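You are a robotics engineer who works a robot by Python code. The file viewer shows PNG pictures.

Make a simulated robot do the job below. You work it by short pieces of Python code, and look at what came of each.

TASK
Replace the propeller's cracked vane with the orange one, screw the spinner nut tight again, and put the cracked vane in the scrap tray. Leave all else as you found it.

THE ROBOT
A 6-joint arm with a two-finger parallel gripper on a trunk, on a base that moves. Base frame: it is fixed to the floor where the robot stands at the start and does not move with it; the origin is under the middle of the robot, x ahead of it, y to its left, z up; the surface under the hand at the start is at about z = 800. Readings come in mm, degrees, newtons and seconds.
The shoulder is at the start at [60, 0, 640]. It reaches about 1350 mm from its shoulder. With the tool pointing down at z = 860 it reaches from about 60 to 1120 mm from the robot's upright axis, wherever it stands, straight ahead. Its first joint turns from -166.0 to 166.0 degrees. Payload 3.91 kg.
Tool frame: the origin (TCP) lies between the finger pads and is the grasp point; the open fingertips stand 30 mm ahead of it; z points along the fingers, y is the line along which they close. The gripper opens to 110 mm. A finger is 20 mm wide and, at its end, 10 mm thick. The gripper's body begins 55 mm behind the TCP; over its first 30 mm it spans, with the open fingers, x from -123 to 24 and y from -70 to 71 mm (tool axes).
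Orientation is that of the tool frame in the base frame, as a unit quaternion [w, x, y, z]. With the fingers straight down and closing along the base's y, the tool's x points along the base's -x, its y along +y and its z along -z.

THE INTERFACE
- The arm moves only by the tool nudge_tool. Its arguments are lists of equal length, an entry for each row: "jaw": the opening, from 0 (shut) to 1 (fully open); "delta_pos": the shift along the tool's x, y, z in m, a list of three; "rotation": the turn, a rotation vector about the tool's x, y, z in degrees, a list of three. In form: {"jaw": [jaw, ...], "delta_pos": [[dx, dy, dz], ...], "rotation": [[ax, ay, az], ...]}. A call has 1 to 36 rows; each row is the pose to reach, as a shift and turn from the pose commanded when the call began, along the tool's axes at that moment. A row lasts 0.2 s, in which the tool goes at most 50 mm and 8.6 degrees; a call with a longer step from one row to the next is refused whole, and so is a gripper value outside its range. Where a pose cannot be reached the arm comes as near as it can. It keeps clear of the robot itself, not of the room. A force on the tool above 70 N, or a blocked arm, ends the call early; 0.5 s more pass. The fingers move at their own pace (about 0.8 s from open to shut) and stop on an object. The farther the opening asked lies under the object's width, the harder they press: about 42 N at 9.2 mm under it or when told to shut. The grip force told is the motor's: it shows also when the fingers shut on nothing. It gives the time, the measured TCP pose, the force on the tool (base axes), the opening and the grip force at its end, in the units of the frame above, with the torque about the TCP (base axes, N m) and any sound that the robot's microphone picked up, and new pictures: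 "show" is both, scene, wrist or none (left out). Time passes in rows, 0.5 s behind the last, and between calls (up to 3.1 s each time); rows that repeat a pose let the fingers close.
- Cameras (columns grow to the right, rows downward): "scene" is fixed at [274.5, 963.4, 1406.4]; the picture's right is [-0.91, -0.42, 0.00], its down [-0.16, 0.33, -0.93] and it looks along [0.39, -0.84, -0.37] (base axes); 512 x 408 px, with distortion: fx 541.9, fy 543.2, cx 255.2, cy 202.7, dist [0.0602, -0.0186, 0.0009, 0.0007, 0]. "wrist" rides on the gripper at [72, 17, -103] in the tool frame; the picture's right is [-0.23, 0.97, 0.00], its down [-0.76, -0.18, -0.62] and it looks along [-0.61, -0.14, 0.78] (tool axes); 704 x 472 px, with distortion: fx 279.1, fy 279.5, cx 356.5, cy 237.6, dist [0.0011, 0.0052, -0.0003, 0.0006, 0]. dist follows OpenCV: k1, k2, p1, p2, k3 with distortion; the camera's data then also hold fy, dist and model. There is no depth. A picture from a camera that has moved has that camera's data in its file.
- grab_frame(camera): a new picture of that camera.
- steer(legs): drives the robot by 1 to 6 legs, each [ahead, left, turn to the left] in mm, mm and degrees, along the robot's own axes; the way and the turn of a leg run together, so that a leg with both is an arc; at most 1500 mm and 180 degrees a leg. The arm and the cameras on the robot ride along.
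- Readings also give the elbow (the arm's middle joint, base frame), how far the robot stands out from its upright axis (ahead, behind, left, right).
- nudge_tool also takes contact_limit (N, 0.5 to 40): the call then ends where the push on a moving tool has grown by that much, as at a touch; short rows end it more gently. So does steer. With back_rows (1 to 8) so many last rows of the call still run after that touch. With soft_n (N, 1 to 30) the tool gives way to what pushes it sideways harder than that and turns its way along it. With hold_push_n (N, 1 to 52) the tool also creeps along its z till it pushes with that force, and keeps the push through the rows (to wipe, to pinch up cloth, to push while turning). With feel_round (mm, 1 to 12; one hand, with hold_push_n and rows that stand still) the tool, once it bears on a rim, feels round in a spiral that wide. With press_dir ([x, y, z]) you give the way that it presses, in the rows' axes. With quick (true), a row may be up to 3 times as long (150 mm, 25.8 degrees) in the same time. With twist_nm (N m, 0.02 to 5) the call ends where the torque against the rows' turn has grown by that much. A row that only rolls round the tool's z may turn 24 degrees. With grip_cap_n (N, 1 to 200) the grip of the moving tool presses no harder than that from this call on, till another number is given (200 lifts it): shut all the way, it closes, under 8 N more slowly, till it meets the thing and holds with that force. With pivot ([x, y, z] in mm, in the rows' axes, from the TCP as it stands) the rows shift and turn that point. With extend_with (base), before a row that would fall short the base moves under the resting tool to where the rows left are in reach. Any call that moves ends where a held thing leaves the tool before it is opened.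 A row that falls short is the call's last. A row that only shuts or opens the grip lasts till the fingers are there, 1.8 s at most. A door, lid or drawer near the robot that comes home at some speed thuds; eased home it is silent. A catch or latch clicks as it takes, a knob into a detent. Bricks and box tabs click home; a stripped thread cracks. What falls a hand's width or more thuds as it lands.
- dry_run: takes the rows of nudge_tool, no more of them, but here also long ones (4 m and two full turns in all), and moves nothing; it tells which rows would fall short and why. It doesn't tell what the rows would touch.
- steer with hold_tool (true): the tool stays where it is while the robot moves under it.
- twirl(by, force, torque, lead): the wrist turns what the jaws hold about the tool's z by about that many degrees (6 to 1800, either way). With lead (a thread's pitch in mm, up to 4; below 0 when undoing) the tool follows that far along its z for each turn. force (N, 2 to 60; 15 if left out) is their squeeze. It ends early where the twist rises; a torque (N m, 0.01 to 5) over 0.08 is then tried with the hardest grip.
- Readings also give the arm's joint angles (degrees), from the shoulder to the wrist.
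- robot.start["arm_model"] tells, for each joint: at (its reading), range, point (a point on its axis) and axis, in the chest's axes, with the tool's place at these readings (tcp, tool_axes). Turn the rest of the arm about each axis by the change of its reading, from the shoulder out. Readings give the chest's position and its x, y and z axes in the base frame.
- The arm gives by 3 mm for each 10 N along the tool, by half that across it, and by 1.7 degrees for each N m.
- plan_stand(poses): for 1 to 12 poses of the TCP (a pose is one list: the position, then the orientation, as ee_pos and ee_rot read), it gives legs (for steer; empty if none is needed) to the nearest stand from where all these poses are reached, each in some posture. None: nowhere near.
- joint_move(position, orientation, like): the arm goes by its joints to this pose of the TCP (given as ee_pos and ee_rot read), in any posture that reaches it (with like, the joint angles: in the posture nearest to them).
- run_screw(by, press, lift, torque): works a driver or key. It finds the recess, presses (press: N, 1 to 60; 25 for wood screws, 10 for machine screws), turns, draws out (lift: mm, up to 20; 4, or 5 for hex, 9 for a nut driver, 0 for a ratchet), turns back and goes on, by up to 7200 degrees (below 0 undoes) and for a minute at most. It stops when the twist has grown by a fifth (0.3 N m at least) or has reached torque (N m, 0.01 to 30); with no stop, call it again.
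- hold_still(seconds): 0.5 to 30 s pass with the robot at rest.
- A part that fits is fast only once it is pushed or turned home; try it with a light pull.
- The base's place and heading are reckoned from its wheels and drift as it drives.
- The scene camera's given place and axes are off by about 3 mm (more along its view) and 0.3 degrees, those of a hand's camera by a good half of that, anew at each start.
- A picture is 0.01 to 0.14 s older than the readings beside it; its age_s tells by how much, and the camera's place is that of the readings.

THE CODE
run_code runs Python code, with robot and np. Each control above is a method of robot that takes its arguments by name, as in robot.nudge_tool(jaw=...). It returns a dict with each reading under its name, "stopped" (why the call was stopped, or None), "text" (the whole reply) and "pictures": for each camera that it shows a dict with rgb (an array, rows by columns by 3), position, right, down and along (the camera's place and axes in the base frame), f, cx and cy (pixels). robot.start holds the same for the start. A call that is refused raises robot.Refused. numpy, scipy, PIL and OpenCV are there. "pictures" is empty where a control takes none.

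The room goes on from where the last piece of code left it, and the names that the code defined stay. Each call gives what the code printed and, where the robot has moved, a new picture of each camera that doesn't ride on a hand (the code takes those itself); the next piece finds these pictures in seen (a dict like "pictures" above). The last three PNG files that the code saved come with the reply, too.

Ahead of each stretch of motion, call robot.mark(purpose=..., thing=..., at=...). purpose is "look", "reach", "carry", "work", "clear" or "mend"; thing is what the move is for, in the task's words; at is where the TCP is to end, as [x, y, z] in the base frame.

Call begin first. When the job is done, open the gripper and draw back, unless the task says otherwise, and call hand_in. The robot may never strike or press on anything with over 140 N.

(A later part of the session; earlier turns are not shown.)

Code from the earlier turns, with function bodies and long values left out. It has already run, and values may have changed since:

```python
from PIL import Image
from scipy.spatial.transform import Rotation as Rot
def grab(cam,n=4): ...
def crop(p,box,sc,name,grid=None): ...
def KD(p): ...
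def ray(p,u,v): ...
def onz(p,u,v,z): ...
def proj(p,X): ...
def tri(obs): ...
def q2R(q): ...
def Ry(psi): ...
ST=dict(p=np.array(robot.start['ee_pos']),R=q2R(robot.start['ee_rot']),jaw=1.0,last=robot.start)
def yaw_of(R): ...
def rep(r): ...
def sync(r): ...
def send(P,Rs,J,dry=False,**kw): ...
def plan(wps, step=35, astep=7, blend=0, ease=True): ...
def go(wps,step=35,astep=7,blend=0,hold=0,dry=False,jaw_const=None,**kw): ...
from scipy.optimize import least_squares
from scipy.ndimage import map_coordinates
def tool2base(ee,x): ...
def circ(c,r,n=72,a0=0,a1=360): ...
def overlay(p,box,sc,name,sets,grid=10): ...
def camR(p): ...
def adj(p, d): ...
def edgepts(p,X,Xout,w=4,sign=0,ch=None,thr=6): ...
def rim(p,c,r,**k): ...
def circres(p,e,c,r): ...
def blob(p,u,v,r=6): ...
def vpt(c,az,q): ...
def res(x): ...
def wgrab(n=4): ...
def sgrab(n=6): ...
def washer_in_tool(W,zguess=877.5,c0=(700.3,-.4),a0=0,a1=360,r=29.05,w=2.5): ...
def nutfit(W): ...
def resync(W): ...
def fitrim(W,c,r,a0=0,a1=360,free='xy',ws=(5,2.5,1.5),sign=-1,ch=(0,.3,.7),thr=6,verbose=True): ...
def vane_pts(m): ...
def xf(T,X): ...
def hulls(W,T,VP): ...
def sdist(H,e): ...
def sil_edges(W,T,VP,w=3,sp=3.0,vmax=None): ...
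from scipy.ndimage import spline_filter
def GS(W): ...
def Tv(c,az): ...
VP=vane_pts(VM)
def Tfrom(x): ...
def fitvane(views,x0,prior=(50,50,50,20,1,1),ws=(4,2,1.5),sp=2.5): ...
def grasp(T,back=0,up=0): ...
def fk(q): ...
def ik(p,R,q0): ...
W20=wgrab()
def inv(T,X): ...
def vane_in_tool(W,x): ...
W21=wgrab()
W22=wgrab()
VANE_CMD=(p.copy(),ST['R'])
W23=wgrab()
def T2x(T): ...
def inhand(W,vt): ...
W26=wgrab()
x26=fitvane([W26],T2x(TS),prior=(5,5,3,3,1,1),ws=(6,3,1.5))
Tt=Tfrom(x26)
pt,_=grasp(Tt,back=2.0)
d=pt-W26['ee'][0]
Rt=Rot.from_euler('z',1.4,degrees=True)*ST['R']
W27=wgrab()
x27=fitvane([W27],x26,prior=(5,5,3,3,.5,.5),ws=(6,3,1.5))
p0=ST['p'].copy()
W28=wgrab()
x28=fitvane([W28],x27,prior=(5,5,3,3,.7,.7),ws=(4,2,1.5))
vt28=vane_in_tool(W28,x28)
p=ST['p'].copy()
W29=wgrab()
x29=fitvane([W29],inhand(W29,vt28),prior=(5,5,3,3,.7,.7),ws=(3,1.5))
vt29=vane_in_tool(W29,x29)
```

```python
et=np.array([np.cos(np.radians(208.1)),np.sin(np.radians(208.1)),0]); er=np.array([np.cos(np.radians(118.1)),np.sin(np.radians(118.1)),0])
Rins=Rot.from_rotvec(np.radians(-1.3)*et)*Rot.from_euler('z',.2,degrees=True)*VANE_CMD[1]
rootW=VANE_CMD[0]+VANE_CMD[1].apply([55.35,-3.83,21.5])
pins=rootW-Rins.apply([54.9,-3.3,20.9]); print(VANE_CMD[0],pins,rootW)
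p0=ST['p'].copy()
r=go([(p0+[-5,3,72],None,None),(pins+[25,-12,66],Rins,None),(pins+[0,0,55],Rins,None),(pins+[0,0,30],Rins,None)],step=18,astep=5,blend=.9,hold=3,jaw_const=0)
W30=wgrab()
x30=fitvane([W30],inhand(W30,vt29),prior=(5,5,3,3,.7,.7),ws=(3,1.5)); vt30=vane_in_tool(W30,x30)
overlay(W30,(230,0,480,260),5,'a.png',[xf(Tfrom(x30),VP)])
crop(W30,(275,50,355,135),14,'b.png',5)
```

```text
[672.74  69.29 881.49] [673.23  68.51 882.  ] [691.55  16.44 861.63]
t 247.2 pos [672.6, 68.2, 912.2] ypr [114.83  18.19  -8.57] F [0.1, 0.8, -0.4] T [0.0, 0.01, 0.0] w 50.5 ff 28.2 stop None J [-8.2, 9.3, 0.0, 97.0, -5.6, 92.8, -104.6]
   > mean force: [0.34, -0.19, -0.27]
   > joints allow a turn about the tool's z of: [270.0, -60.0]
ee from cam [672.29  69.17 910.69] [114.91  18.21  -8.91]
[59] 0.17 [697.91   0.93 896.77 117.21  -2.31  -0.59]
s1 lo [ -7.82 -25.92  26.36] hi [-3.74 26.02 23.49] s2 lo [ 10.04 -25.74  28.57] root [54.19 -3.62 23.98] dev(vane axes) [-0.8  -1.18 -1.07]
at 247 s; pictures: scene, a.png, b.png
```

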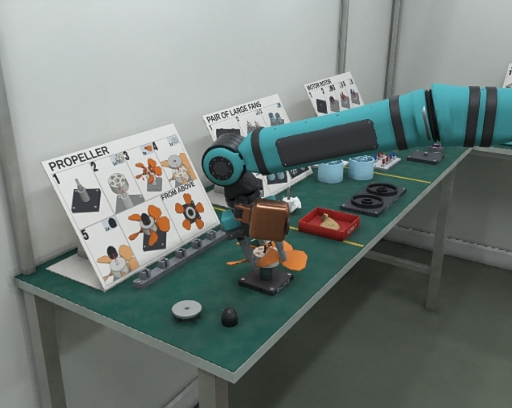

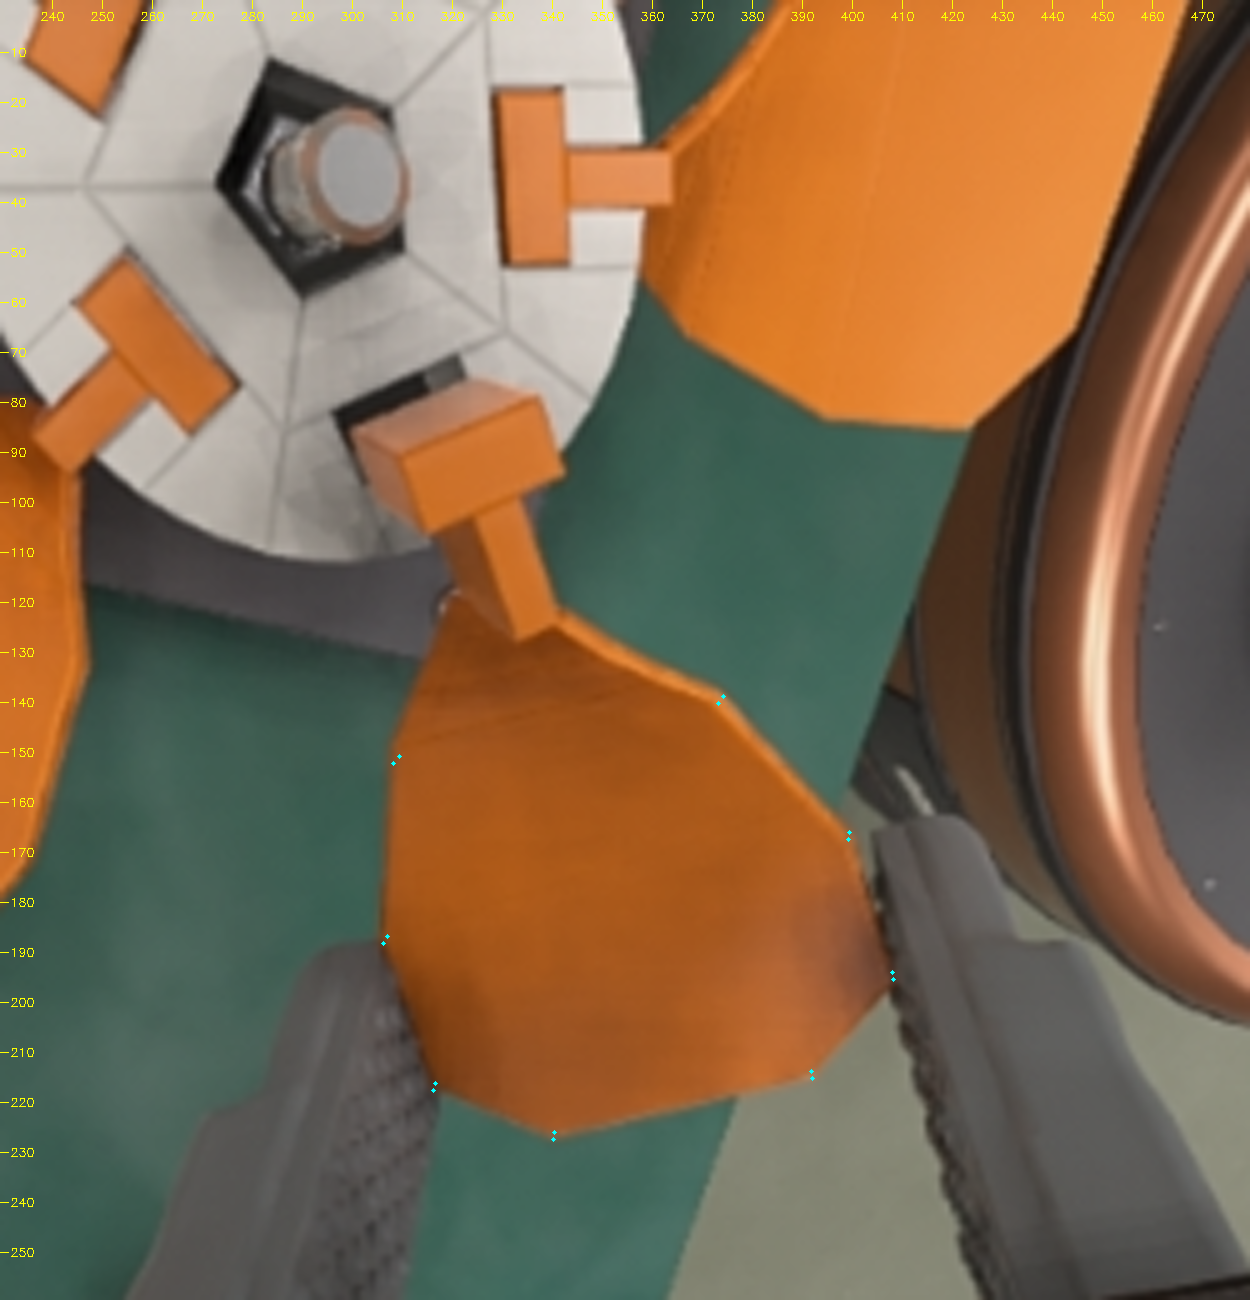

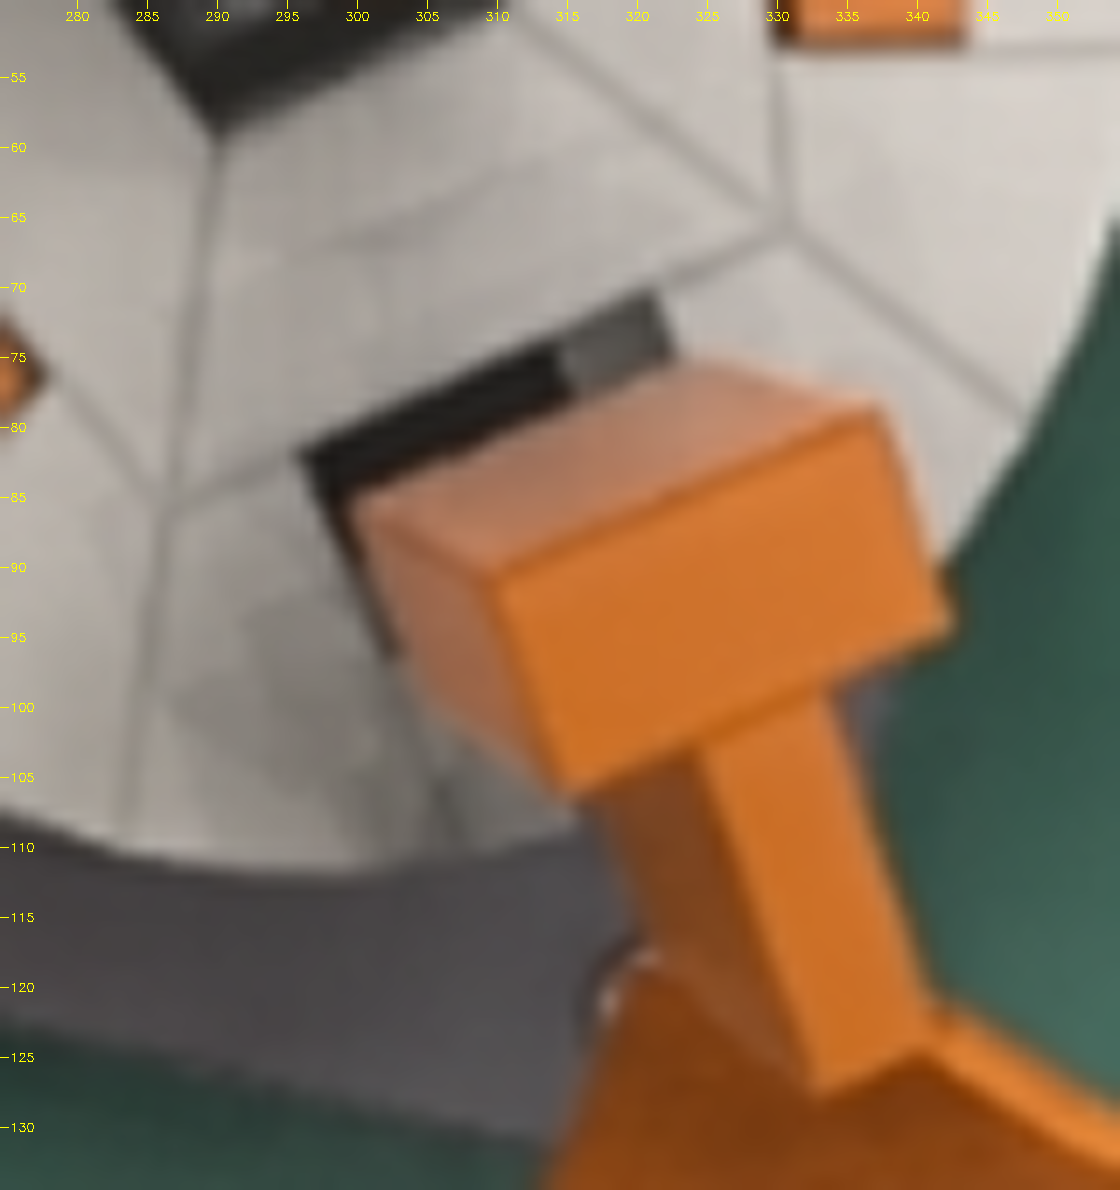

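```python
def lum(W):
    if '_l' not in W: W['_l']=spline_filter(W['rgb'].astype(float)@[.3,.59,.11],3)
    return W['_l']
def hub_lines(ri=15,th=6.3):
    L=[]
    for k in range(5):
        Rk=Rot.from_euler('z',72*k,degrees=True); v=np.array([np.cos(np.radians(36)),np.sin(np.radians(36)),0])
        for a,b in [(v*10.5,v*16.5),(v*20.5,v*27),([ri,7.3,0],[ri,9.7,0]),([ri,-7.3,0],[ri,-9.7,0]),([23,th,0],[27,th,0]),([23,-th,0],[27,-th,0])]:
            L.append(Rk.apply(np.array([a,b],float)))
    return np.array(L)
def seam_pts(W,T,L,w):
    g=lum(W); out=[]; im=W['rgb'].astype(float)
    for li,(a,b) in enumerate(L):
        A,B=proj(W,xf(T,[a,b])); n=(B-A)[::-1]*[1,-1]; n/=np.linalg.norm(n)
        for t in np.linspace(0,1,max(2,int(np.linalg.norm(B-A)/2.5))):
            c=A+(B-A)*t
            if c[1]<5: continue
            s=np.arange(-w-2,w+2.01,.1); q=c+s[:,None]*n
            px=im[q[:,1].round().astype(int).clip(0,471),q[:,0].round().astype(int)]
            if (px[:,0]-px[:,2]).max()>28 or px.mean(1).min()<85: continue
            v=np.mean([map_coordinates(g,[q[:,1]+o*n[0],q[:,0]-o*n[1]],order=3,prefilter=False) for o in(-1,0,1)],0)
            sc=(v[:-40]+v[40:])/2-v[20:-20]; k=sc.argmax()
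            if 0<k<len(sc)-1 and sc[k]>7: out.append((li,*q[k+20]))
    return np.array(out)
def hubfit(W,x0,geo=(15,6.3,29.0),freegeo=False,zsig=50,ws=(3.5,1.5,1)):
    x=np.array(x0,float); geo=np.array(geo,float)
    for w in ws:
        T=Tfrom(np.r_[x,0,0]); sp=seam_pts(W,T,hub_lines(*geo[:2]),w)
        e=edgepts(W,circ(x[:3],geo[2],120),circ(x[:3],geo[2]+1,120),w=w,sign=-1,ch=(.3,.59,.11),thr=25)
        ins=proj(W,x[:3])[0]; dd=(ins-e)/np.linalg.norm(ins-e,axis=1)[:,None]; ii=(e+dd*3).round().astype(int); oo=(e-dd*3).round().astype(int)
        pi=W['rgb'][ii[:,1].clip(0,471),ii[:,0]].astype(int);po=W['rgb'][oo[:,1].clip(0,471),oo[:,0]].astype(int)
        e=e[(pi[:,0]-pi[:,2]<25)&(po[:,0]-po[:,2]<25)&(po.mean(1)<110)&(e[:,1]>4)]
        def rs(y):
            g=np.r_[y[4:6],geo[2]] if freegeo else geo
            L=proj(W,xf(Tfrom(np.r_[y[:4],0,0]),hub_lines(*g[:2]))).reshape(-1,2,2)[sp[:,0].astype(int)]
            d=L[:,1]-L[:,0]; n=d[:,::-1]*[1,-1]/np.linalg.norm(d,axis=1)[:,None]
            return np.r_[((sp[:,1:]-L[:,0])*n).sum(1),circres(W,e,y[:3],g[2]),(y[2]-x0[2])/zsig]
        s=least_squares(rs,np.r_[x,geo[:2]] if freegeo else x,loss='soft_l1',f_scale=.2); x=s.x[:4]
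        if freegeo: geo[:2]=s.x[4:]
    print(len(sp),len(e),round(np.median(abs(s.fun)),2),x,geo,'dz',round(W['position'][2]-x[2],2)); return x
for W,x in((W20,[698.9,.56,870.4,118.1]),(W21,[698.6,1.1,872,118]),(W22,[698.5,1.3,871,118]),(W23,[699,.6,871,118]),(W30,[698.5,1,872,118])): hubfit(W,x,freegeo=True)
```

```text
66 47 0.1 [698.84   0.6  870.42 118.22] [15.24  6.5  29.  ] dz 151.67
88 53 0.11 [698.59   1.04 871.89 118.09] [15.2   6.48 29.  ] dz 114.31
84 51 0.1 [698.46   1.12 870.88 118.05] [15.19  6.49 29.  ] dz 116.21
72 47 0.11 [699.08   0.28 870.56 118.93] [15.24  6.49 29.  ] dz 140.83
72 47 0.11 [698.45   0.47 871.12 118.9 ] [15.22  6.48 29.  ] dz 144.13
at 247 s; pictures: none, as the robot has not moved
```

```python
GEO=(15.22,6.49,29.0)
h30=hubfit(W30,[698.45,.47,871.1,118.9],GEO); h23=hubfit(W23,[699.08,.28,870.56,118.9],GEO); h22=hubfit(W22,[698.46,1.12,870.9,118.05],GEO)
def bp(W,h,uvs,dz):
    T=Tfrom(np.r_[h,0,0]); return np.array([inv(T,onz(W,*uv,h[2]+dz))[0][:2] for uv in uvs])
top23=[(306.8,88.3),(334.8,76),(340,92),(311.8,104.7)]; bot23=[(297.8,83.8),(321.5,72.7)]
top30=[(309.3,90.7),(337.3,78.3),(342.5,94.5),(314.5,106.8)]; bot30=[(299.2,85.8),(325,75),(304.3,100.3)]
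print('22 top',bp(W22,h22,top23,0).ravel())
print('23 top',bp(W23,h23,top23,24.6).ravel()); 
for h in (16,18,20,22): print(h,bp(W23,h23,bot23,24.6-h).ravel())
print('30 top',bp(W30,h30,top30,28.6).ravel())
for h in (16,18,20,22): print(h,bp(W30,h30,bot30,28.6-h).ravel())
def boxpts(h,r0=15.5,r1=21.5,t=6.24,z=0): return xf(Tfrom(np.r_[h,0,0]),[[r0,-t,z],[r0,t,z],[r1,t,z],[r1,-t,z]])
G=dict(W30); L=W30['rgb'].astype(float); G['rgb']=np.repeat(np.clip((L@[.3,.59,.11]-30)*1.6,0,255)[...,None],3,2).astype(np.uint8)
overlay(G,(285,60,350,115),20,'a.png',[boxpts(h30,15.22,21.8,6.49),boxpts(h30,z=8.6)],5)
overlay(W29,(285,60,350,115),20,'b.png',[],5)
```

```text
72 47 0.1 [698.44   0.47 871.11 118.88] [15.22  6.49 29.  ] dz 144.14
72 48 0.11 [699.08   0.28 870.54 118.94] [15.22  6.49 29.  ] dz 140.85
84 51 0.1 [698.46   1.12 870.85 118.05] [15.22  6.49 29.  ] dz 116.24
22 top [15.94 -5.58 15.94  5.9  21.57  5.88 21.62 -6.09]
23 top [15.72 -6.32 15.9   5.16 21.53  5.05 21.39 -6.93]
16 [14.85 -6.84 14.77  4.09]
18 [15.05 -6.61 14.97  4.5 ]
20 [15.26 -6.37 15.17  4.9 ]
22 [15.46 -6.13 15.38  5.31]
30 top [16.22 -6.48 16.36  5.08 22.14  5.01 21.91 -6.93]
16 [15.54 -7.25 15.86  4.52 21.21 -7.63]
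18 [15.8  -7.   16.13  4.95 21.56 -7.38]
20 [16.06 -6.75 16.4   5.38 21.91 -7.14]
22 [16.33 -6.5  16.67  5.81 22.26 -6.89]
at 247 s; pictures: a.png, b.png
```

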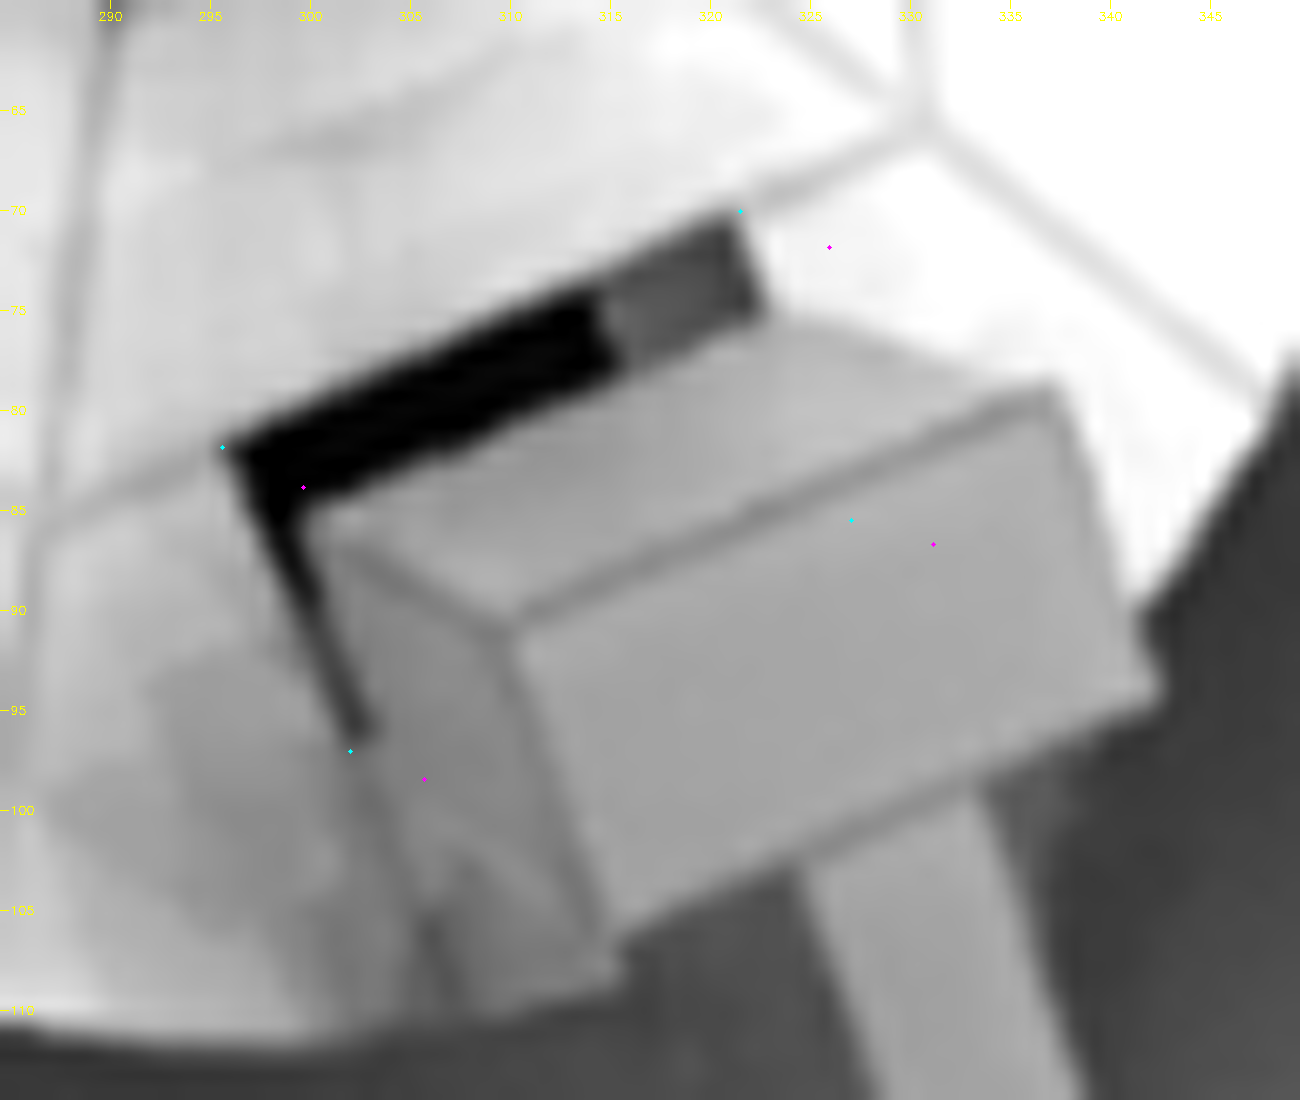

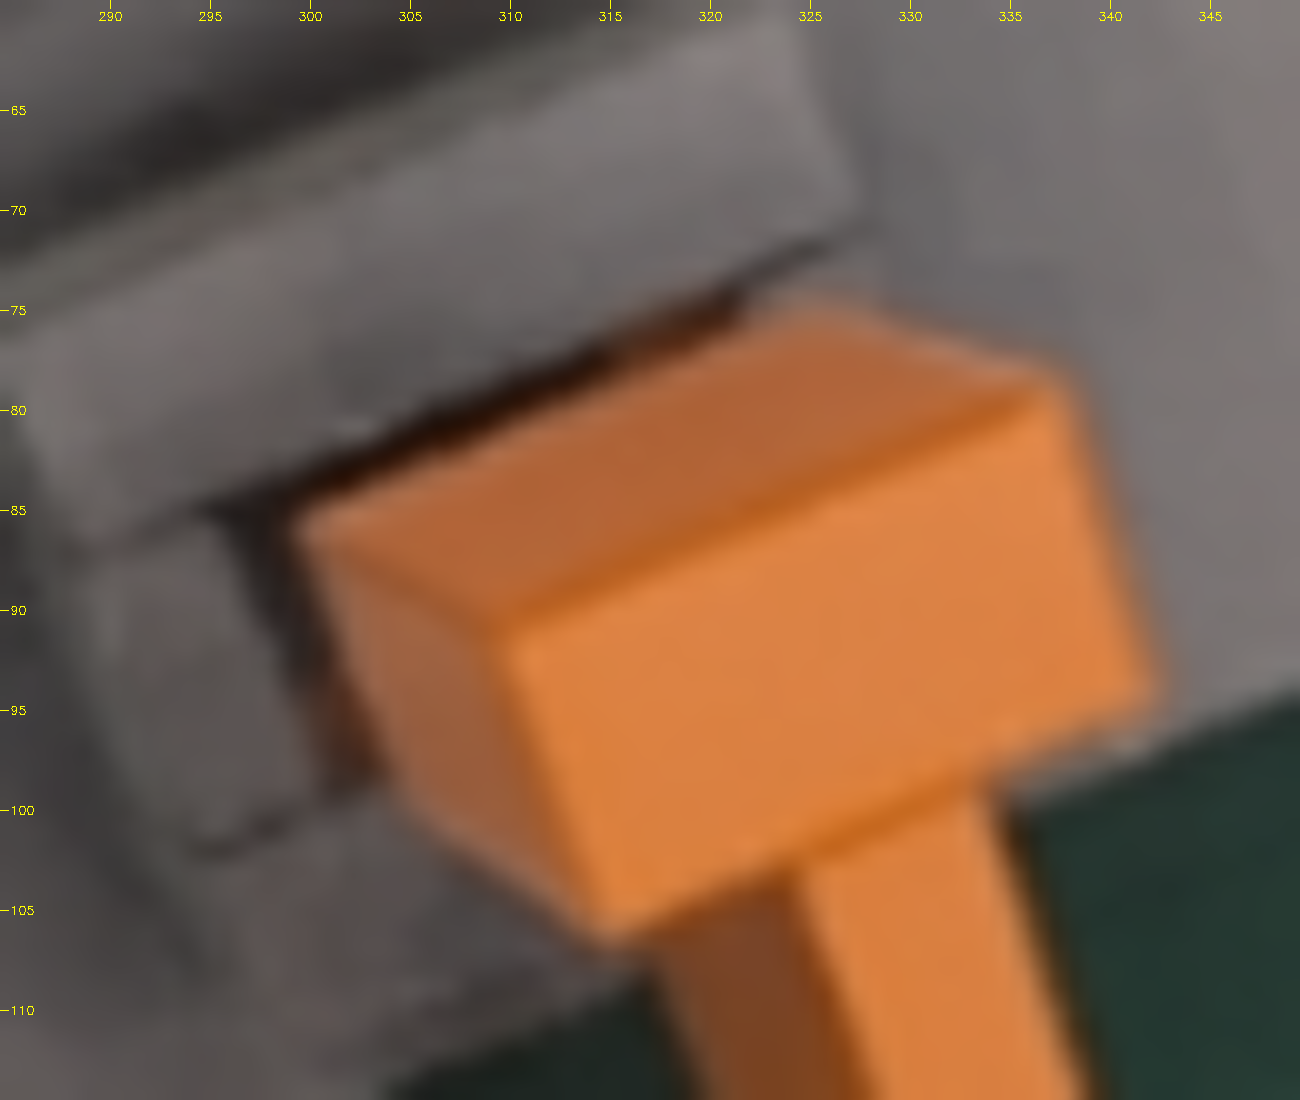

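```python
def shift(dr,dt,dz,dyaw=0):
    rootc=ST['p']+ST['R'].apply([54.9,-3.3,20.9]); Rn=Rot.from_euler('z',dyaw,degrees=True)*ST['R']
    return rootc+dr*er+dt*et+[0,0,dz]-Rn.apply([54.9,-3.3,20.9]),Rn
p,Rn=shift(-.65,.8,-6.5,.6)
r=send([p+[0,0,4],p+[0,0,1.5],p,p,p],[Rn]*5,[0]*5,contact_limit=3)
def rootcheck():
    W=wgrab(); h=hubfit(W,h30+[0,0,0,0],GEO,ws=(4.5,2,1)); zt=W['position'][2]-h[2]-(144.14-28.6)
    t=bp(W,h,top30,zt); b=bp(W,h,bot30,zt-20); print('top z',round(zt,2),'top centre',t.mean(0),'bottom',b.ravel(),'yaw err',np.degrees((t[1,0]+t[2,0]-t[0,0]-t[3,0])/23.4))
    overlay(W,(285,60,350,115),18,'a.png',[boxpts(h,15.22,21.8,6.49)],5)
    return W,h,zt
W31,h31,zt=rootcheck()
```

```text
t 248.4 pos [670.9, 66.9, 905.1] ypr [115.3   18.27  -8.84] F [-0.1, -0.6, -0.5] T [-0.02, 0.0, 0.0] w 50.5 ff 28.1 stop None J [-8.2, 9.3, 0.0, 97.8, -5.8, 92.1, -105.0]
   > mean force: [-0.17, 0.31, -0.08]
   > joints allow a turn about the tool's z of: [270.0, -60.0]
ee from cam [670.06  67.85 904.5 ] [115.47  18.18  -8.92]
74 45 0.1 [698.07   0.23 871.15 118.93] [15.22  6.49 29.  ] dz 137.69
top z 22.15 top centre [19.06  0.81] bottom [16.08 -5.15 16.31  6.99 21.93 -5.48] yaw err 0.43938716542571005
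at 248 s; pictures: scene, a.png
```

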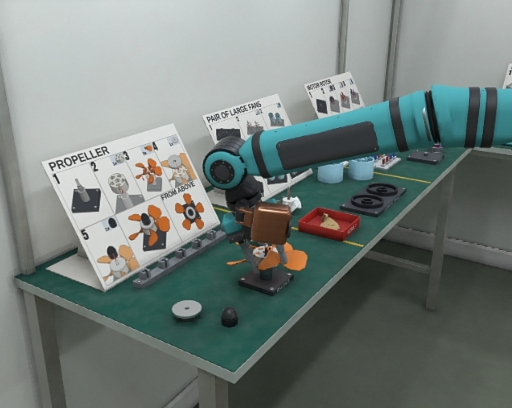

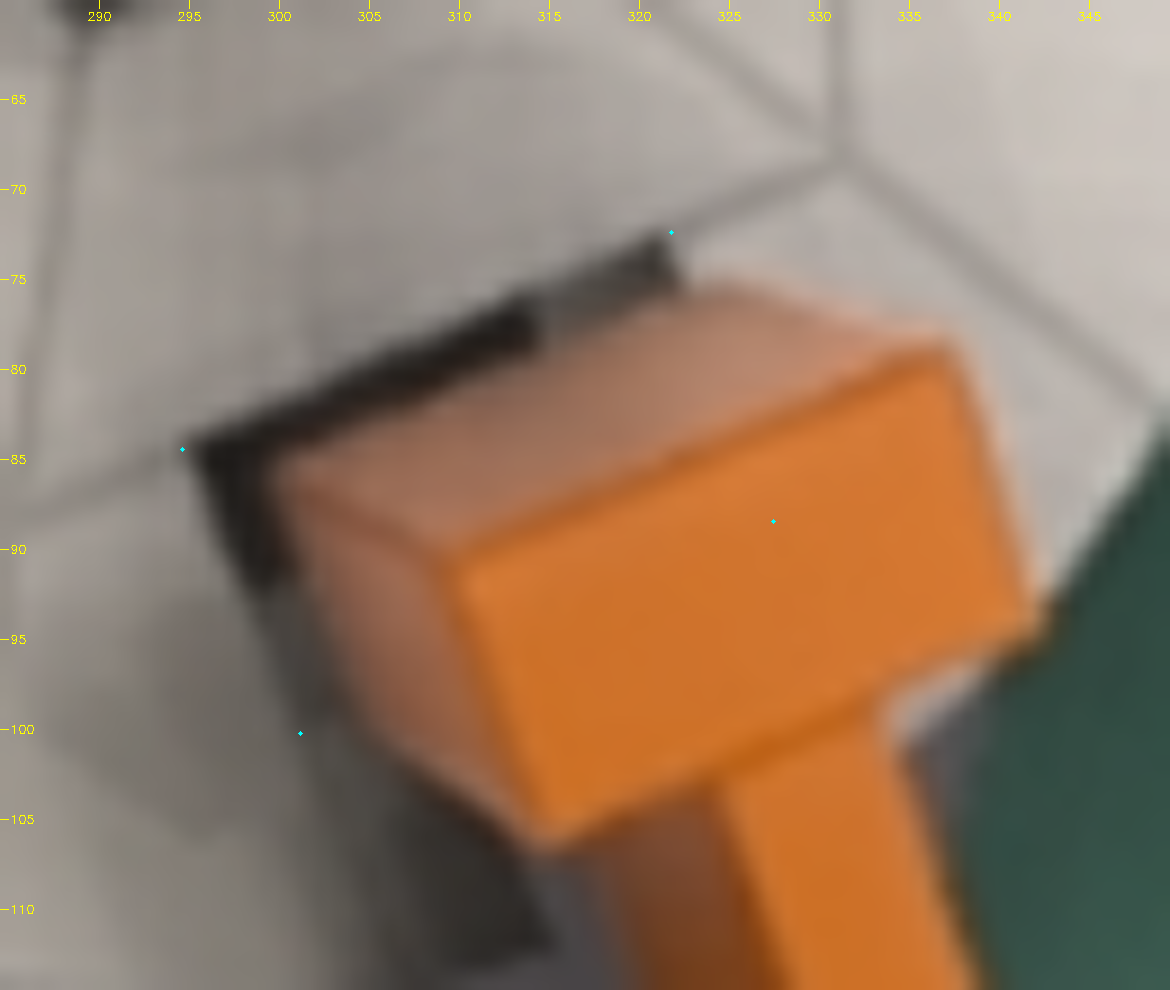

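```python
p,Rn=shift(-.55,-.65,-1.2,.2)
r=send([p+[0,0,.6],p,p,p],[Rn]*4,[0]*4,contact_limit=3)
W32,h32,zt=rootcheck()
```

```text
t 249.4 pos [670.7, 66.7, 904.9] ypr [115.3   18.27  -8.84] F [-0.1, -0.2, -0.6] T [-0.02, 0.01, 0.02] w 50.5 ff 28.1 stop None J [-8.2, 9.3, 0.0, 97.9, -5.8, 92.0, -105.0]
   > mean force: [-0.16, -0.38, -0.25]
   > joints allow a turn about the tool's z of: [270.0, -60.0]
ee from cam [671.12  67.61 903.24] [115.46  18.21  -8.99]
73 47 0.1 [699.13   0.01 871.13 118.93] [15.22  6.49 29.  ] dz 136.52
top z 20.98 top centre [19.04  0.84] bottom [16.04 -5.1  16.28  7.04 21.89 -5.44] yaw err 0.45479267859487915
at 249 s; pictures: scene, a.png
```

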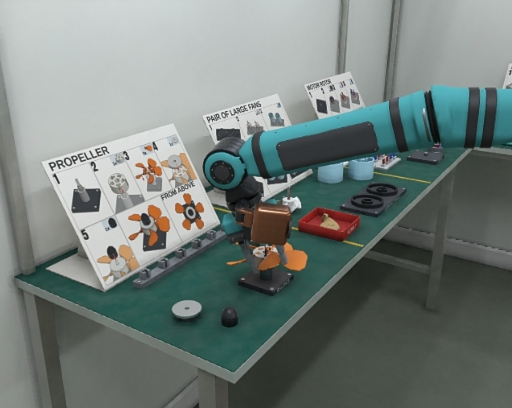

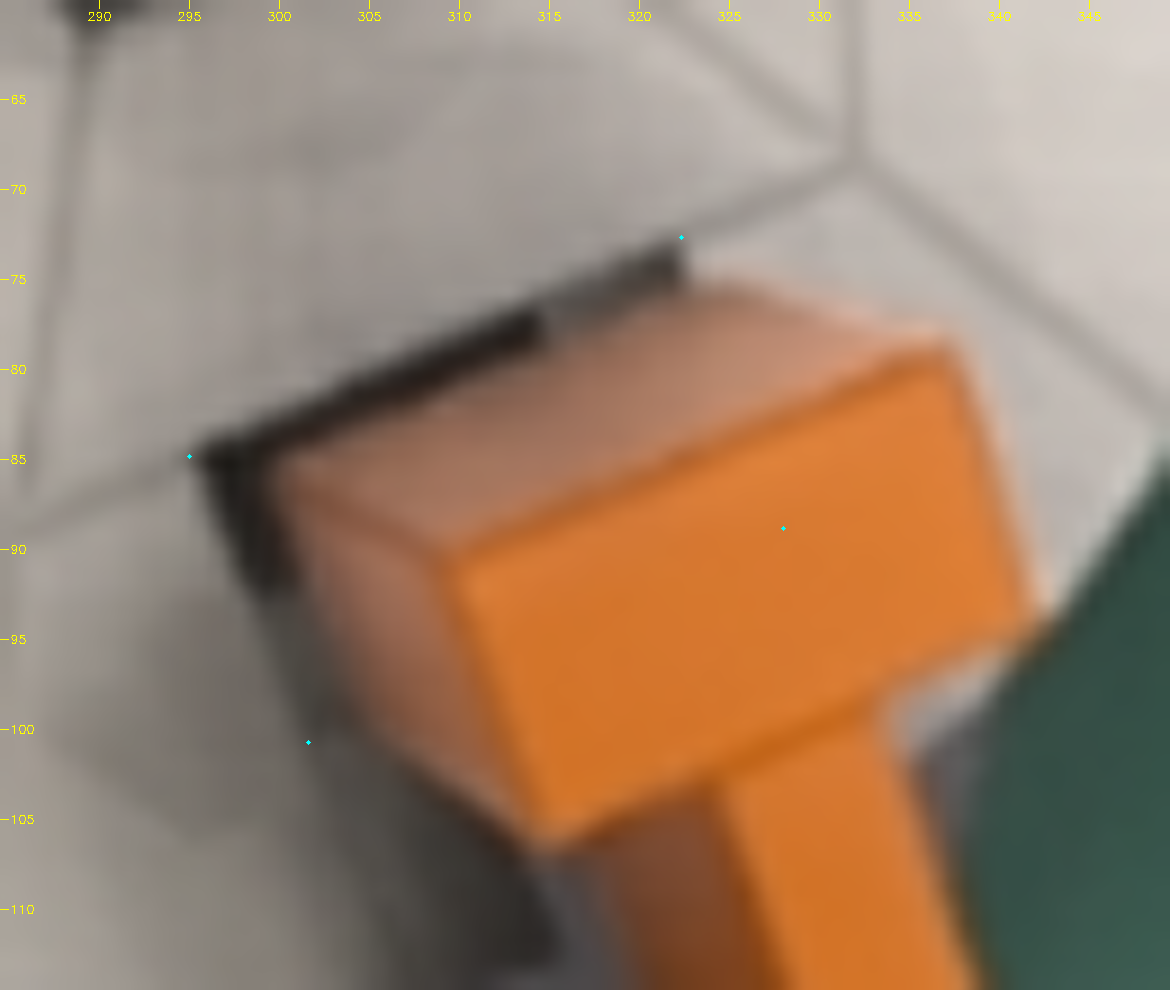

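```python
print(ST['p'])
p=ST['p']+[.7,-.1,0]
r=send([p]*3,[ST['R']]*3,[0]*3)
W33,h33,zt=rootcheck()
```

```text
[672.94  67.12 904.3 ]
t 250.1 pos [671.8, 67.5, 902.9] ypr [115.3   18.27  -8.84] F [-0.5, -0.3, -0.4] T [0.03, 0.02, 0.0] w 50.5 ff 27.8 stop None J [-8.2, 9.4, 0.0, 97.8, -5.8, 91.9, -104.9]
   > mean force: [-0.16, -0.33, 0.26]
   > joints allow a turn about the tool's z of: [270.0, -60.0]
ee from cam [671.71  67.96 902.59] [115.5   18.07  -8.95]
73 47 0.11 [698.86   0.08 871.73 119.02] [15.22  6.49 29.  ] dz 135.32
top z 19.78 top centre [18.85 -0.16] bottom [15.84 -6.14 16.08  5.99 21.69 -6.48] yaw err 0.4649463304088383
at 250 s; pictures: scene, a.png
```

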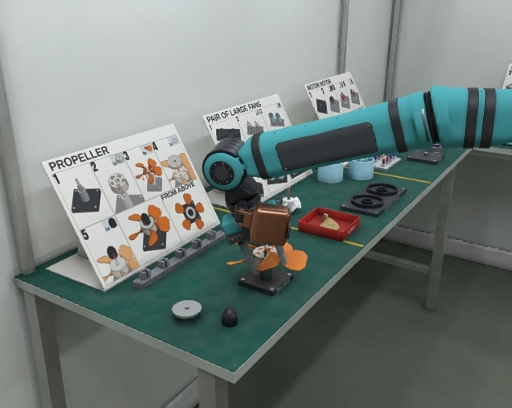

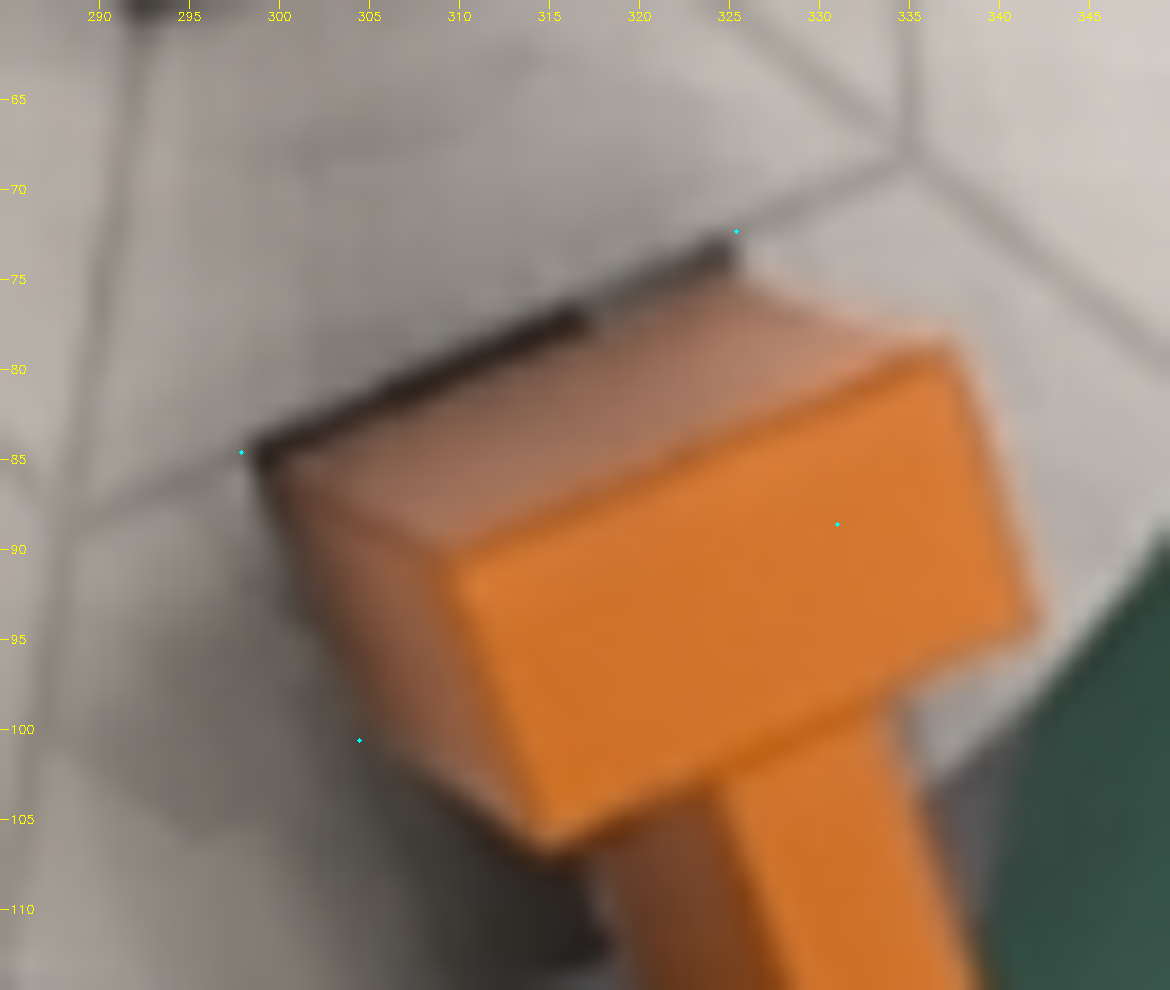

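```python
robot.mark(purpose='work',thing='orange vane',at=(ST['p']-[0,0,20]).tolist())
p=ST['p']-.3*er
r=send([p-[0,0,z] for z in (.6,1.4,2.2,3.1,4)],[ST['R']]*5,[0]*5,contact_limit=3)
W34,h34,zt=rootcheck()
```

```text
t 251.5 pos [672.7, 67.1, 903.0] ypr [115.3   18.27  -8.84] F [-0.7, 1.6, 1.3] T [-0.02, 0.04, -0.03] w 50.5 ff 28.5 stop stopped in row 4: the force on the tool changed by as much as was asked; the commanded pose now lies on the row's line, as far along as the tool got J [-8.2, 9.5, 0.0, 97.7, -5.8, 91.9, -104.9]
   > joints allow a turn about the tool's z of: [270.0, -60.0]
   > stopped in row 4: the force on the tool changed by as much as was asked; the commanded pose now lies on the row's line, as far along as the tool got
ee from cam [673.15  67.71 901.99] [115.31  18.18  -9.06]
74 48 0.11 [699.35   0.21 871.43 118.21] [15.22  6.49 29.  ] dz 135.12
top z 19.58 top centre [18.07 -0.35] bottom [15.08 -6.31 15.2   5.83 20.94 -6.59] yaw err -0.1248883297325679
at 251 s; pictures: scene, a.png
```

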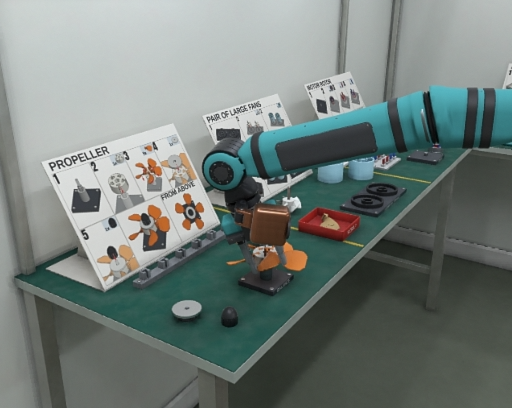

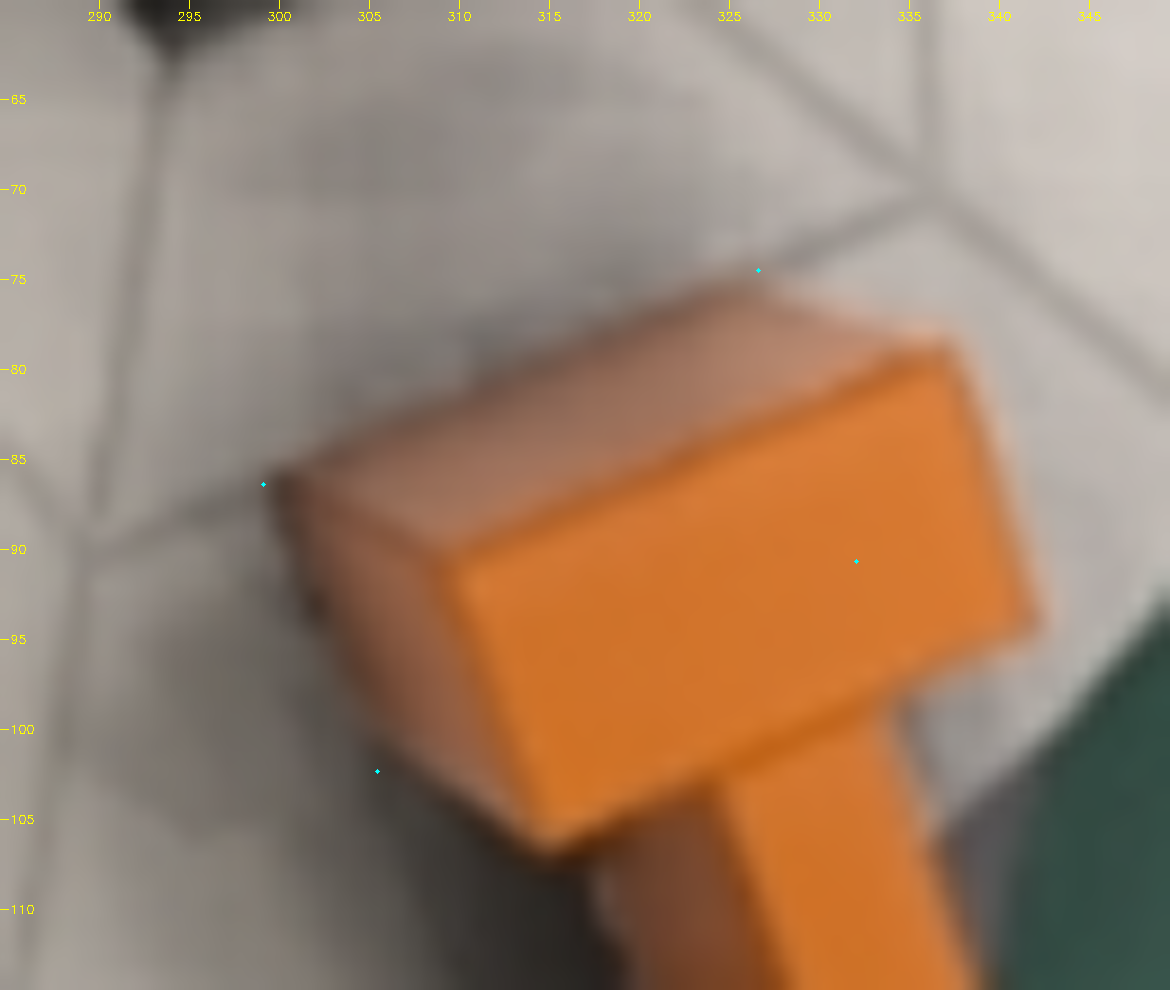

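```python
ST['p']=np.r_[p[:2],903.4]; ST['R']=Rn
p=ST['p']+.7*er+.5*et
r=send([p,p]+[p-[0,0,z] for z in (.8,1.6,2.4,3.2,4,5)],[ST['R']]*8,[0]*8,contact_limit=4)
W35,h35,zt=rootcheck()
```

```text
t 253.3 pos [673.0, 67.6, 898.6] ypr [115.3   18.27  -8.84] F [-0.1, -0.1, -0.2] T [0.01, 0.01, 0.0] w 50.5 ff 28.1 stop None J [-8.2, 9.6, 0.0, 98.2, -5.8, 91.4, -104.9]
   > joints allow a turn about the tool's z of: [270.0, -60.0]
ee from cam [673.19  67.55 895.49] [115.32  18.15  -9.04]
73 51 0.12 [699.4   -0.03 870.23 118.07] [15.22  6.49 29.  ] dz 129.83
top z 14.29 top centre [18.14 -0.35] bottom [15.18 -6.33 15.26  5.81 21.03 -6.59] yaw err -0.2877582128324089
at 253 s; pictures: scene, a.png
```

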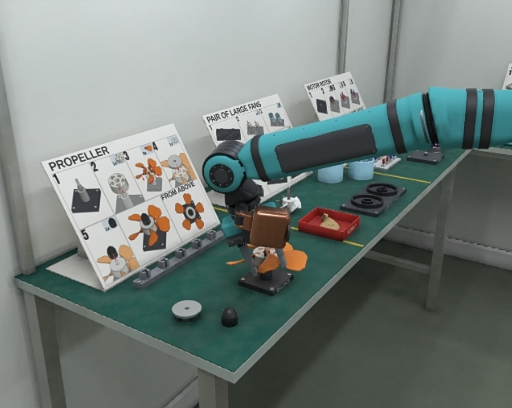

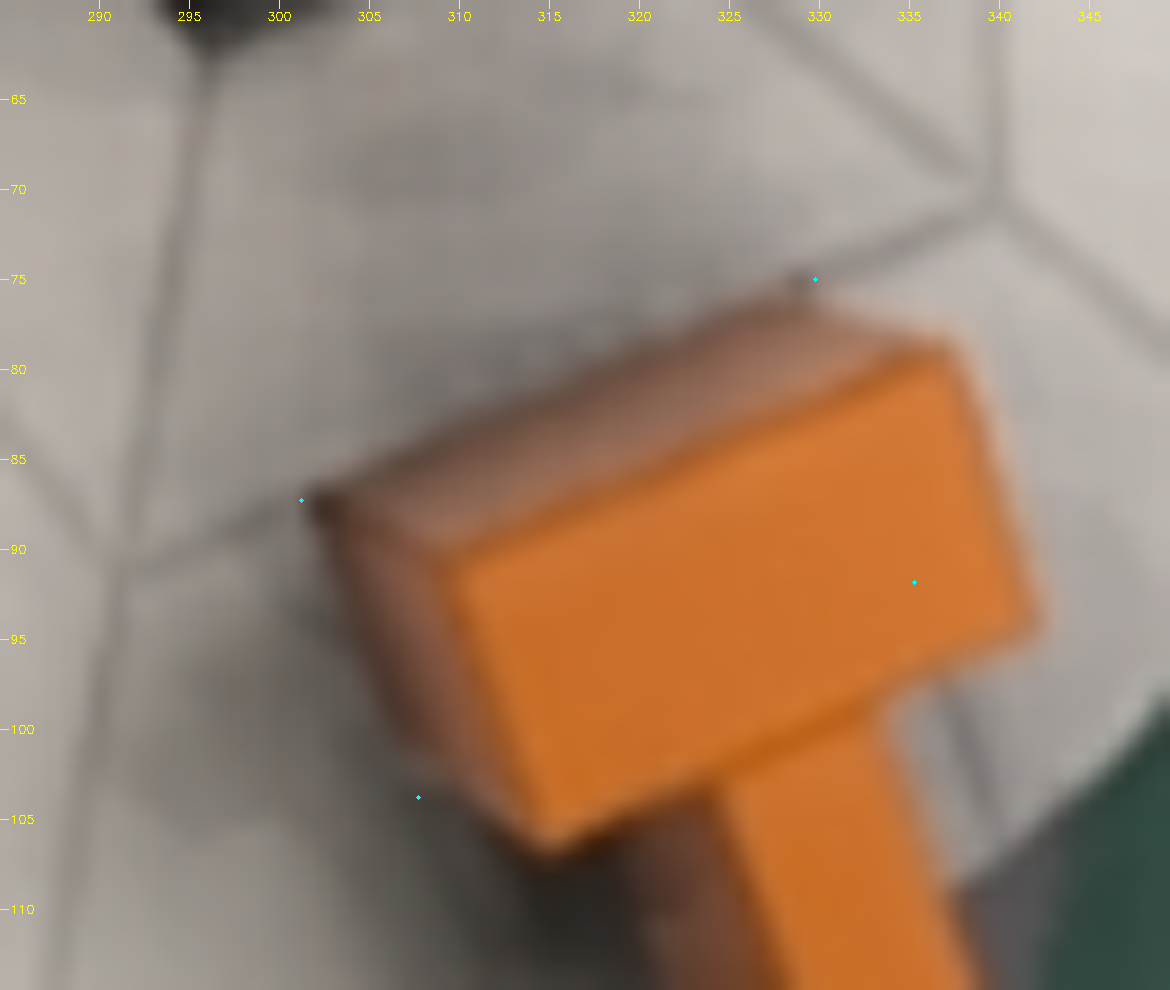

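```python
p=ST['p']+.15*er+.15*et
r=send([p-[0,0,z] for z in (2,4.5,7,9.5,11.5,13,14,15,15.8,16.5)],[ST['R']]*10,[0]*10,contact_limit=4)
W36,h36,zt=rootcheck()
crop(W36,(230,0,480,260),5,'b.png',10)
```

```text
t 255.7 pos [672.1, 68.4, 881.1] ypr [115.17  18.06  -9.11] F [-0.7, 0.6, 2.8] T [-0.15, -0.02, -0.06] w 50.5 ff 28.2 stop None J [-8.3, 9.9, 0.0, 99.5, -5.9, 89.8, -104.5]
   > joints allow a turn about the tool's z of: [270.0, -60.0]
ee from cam [672.08  68.17 882.09] [115.21  18.17  -9.21]
84 49 0.24 [698.67   1.48 872.25 118.57] [15.22  6.49 29.  ] dz 114.61
top z -0.93 top centre [17.52  0.36] bottom [14.43 -5.56 14.64  6.58 20.28 -5.88] yaw err 0.3433392853135312
at 256 s; pictures: scene, a.png, b.png
```

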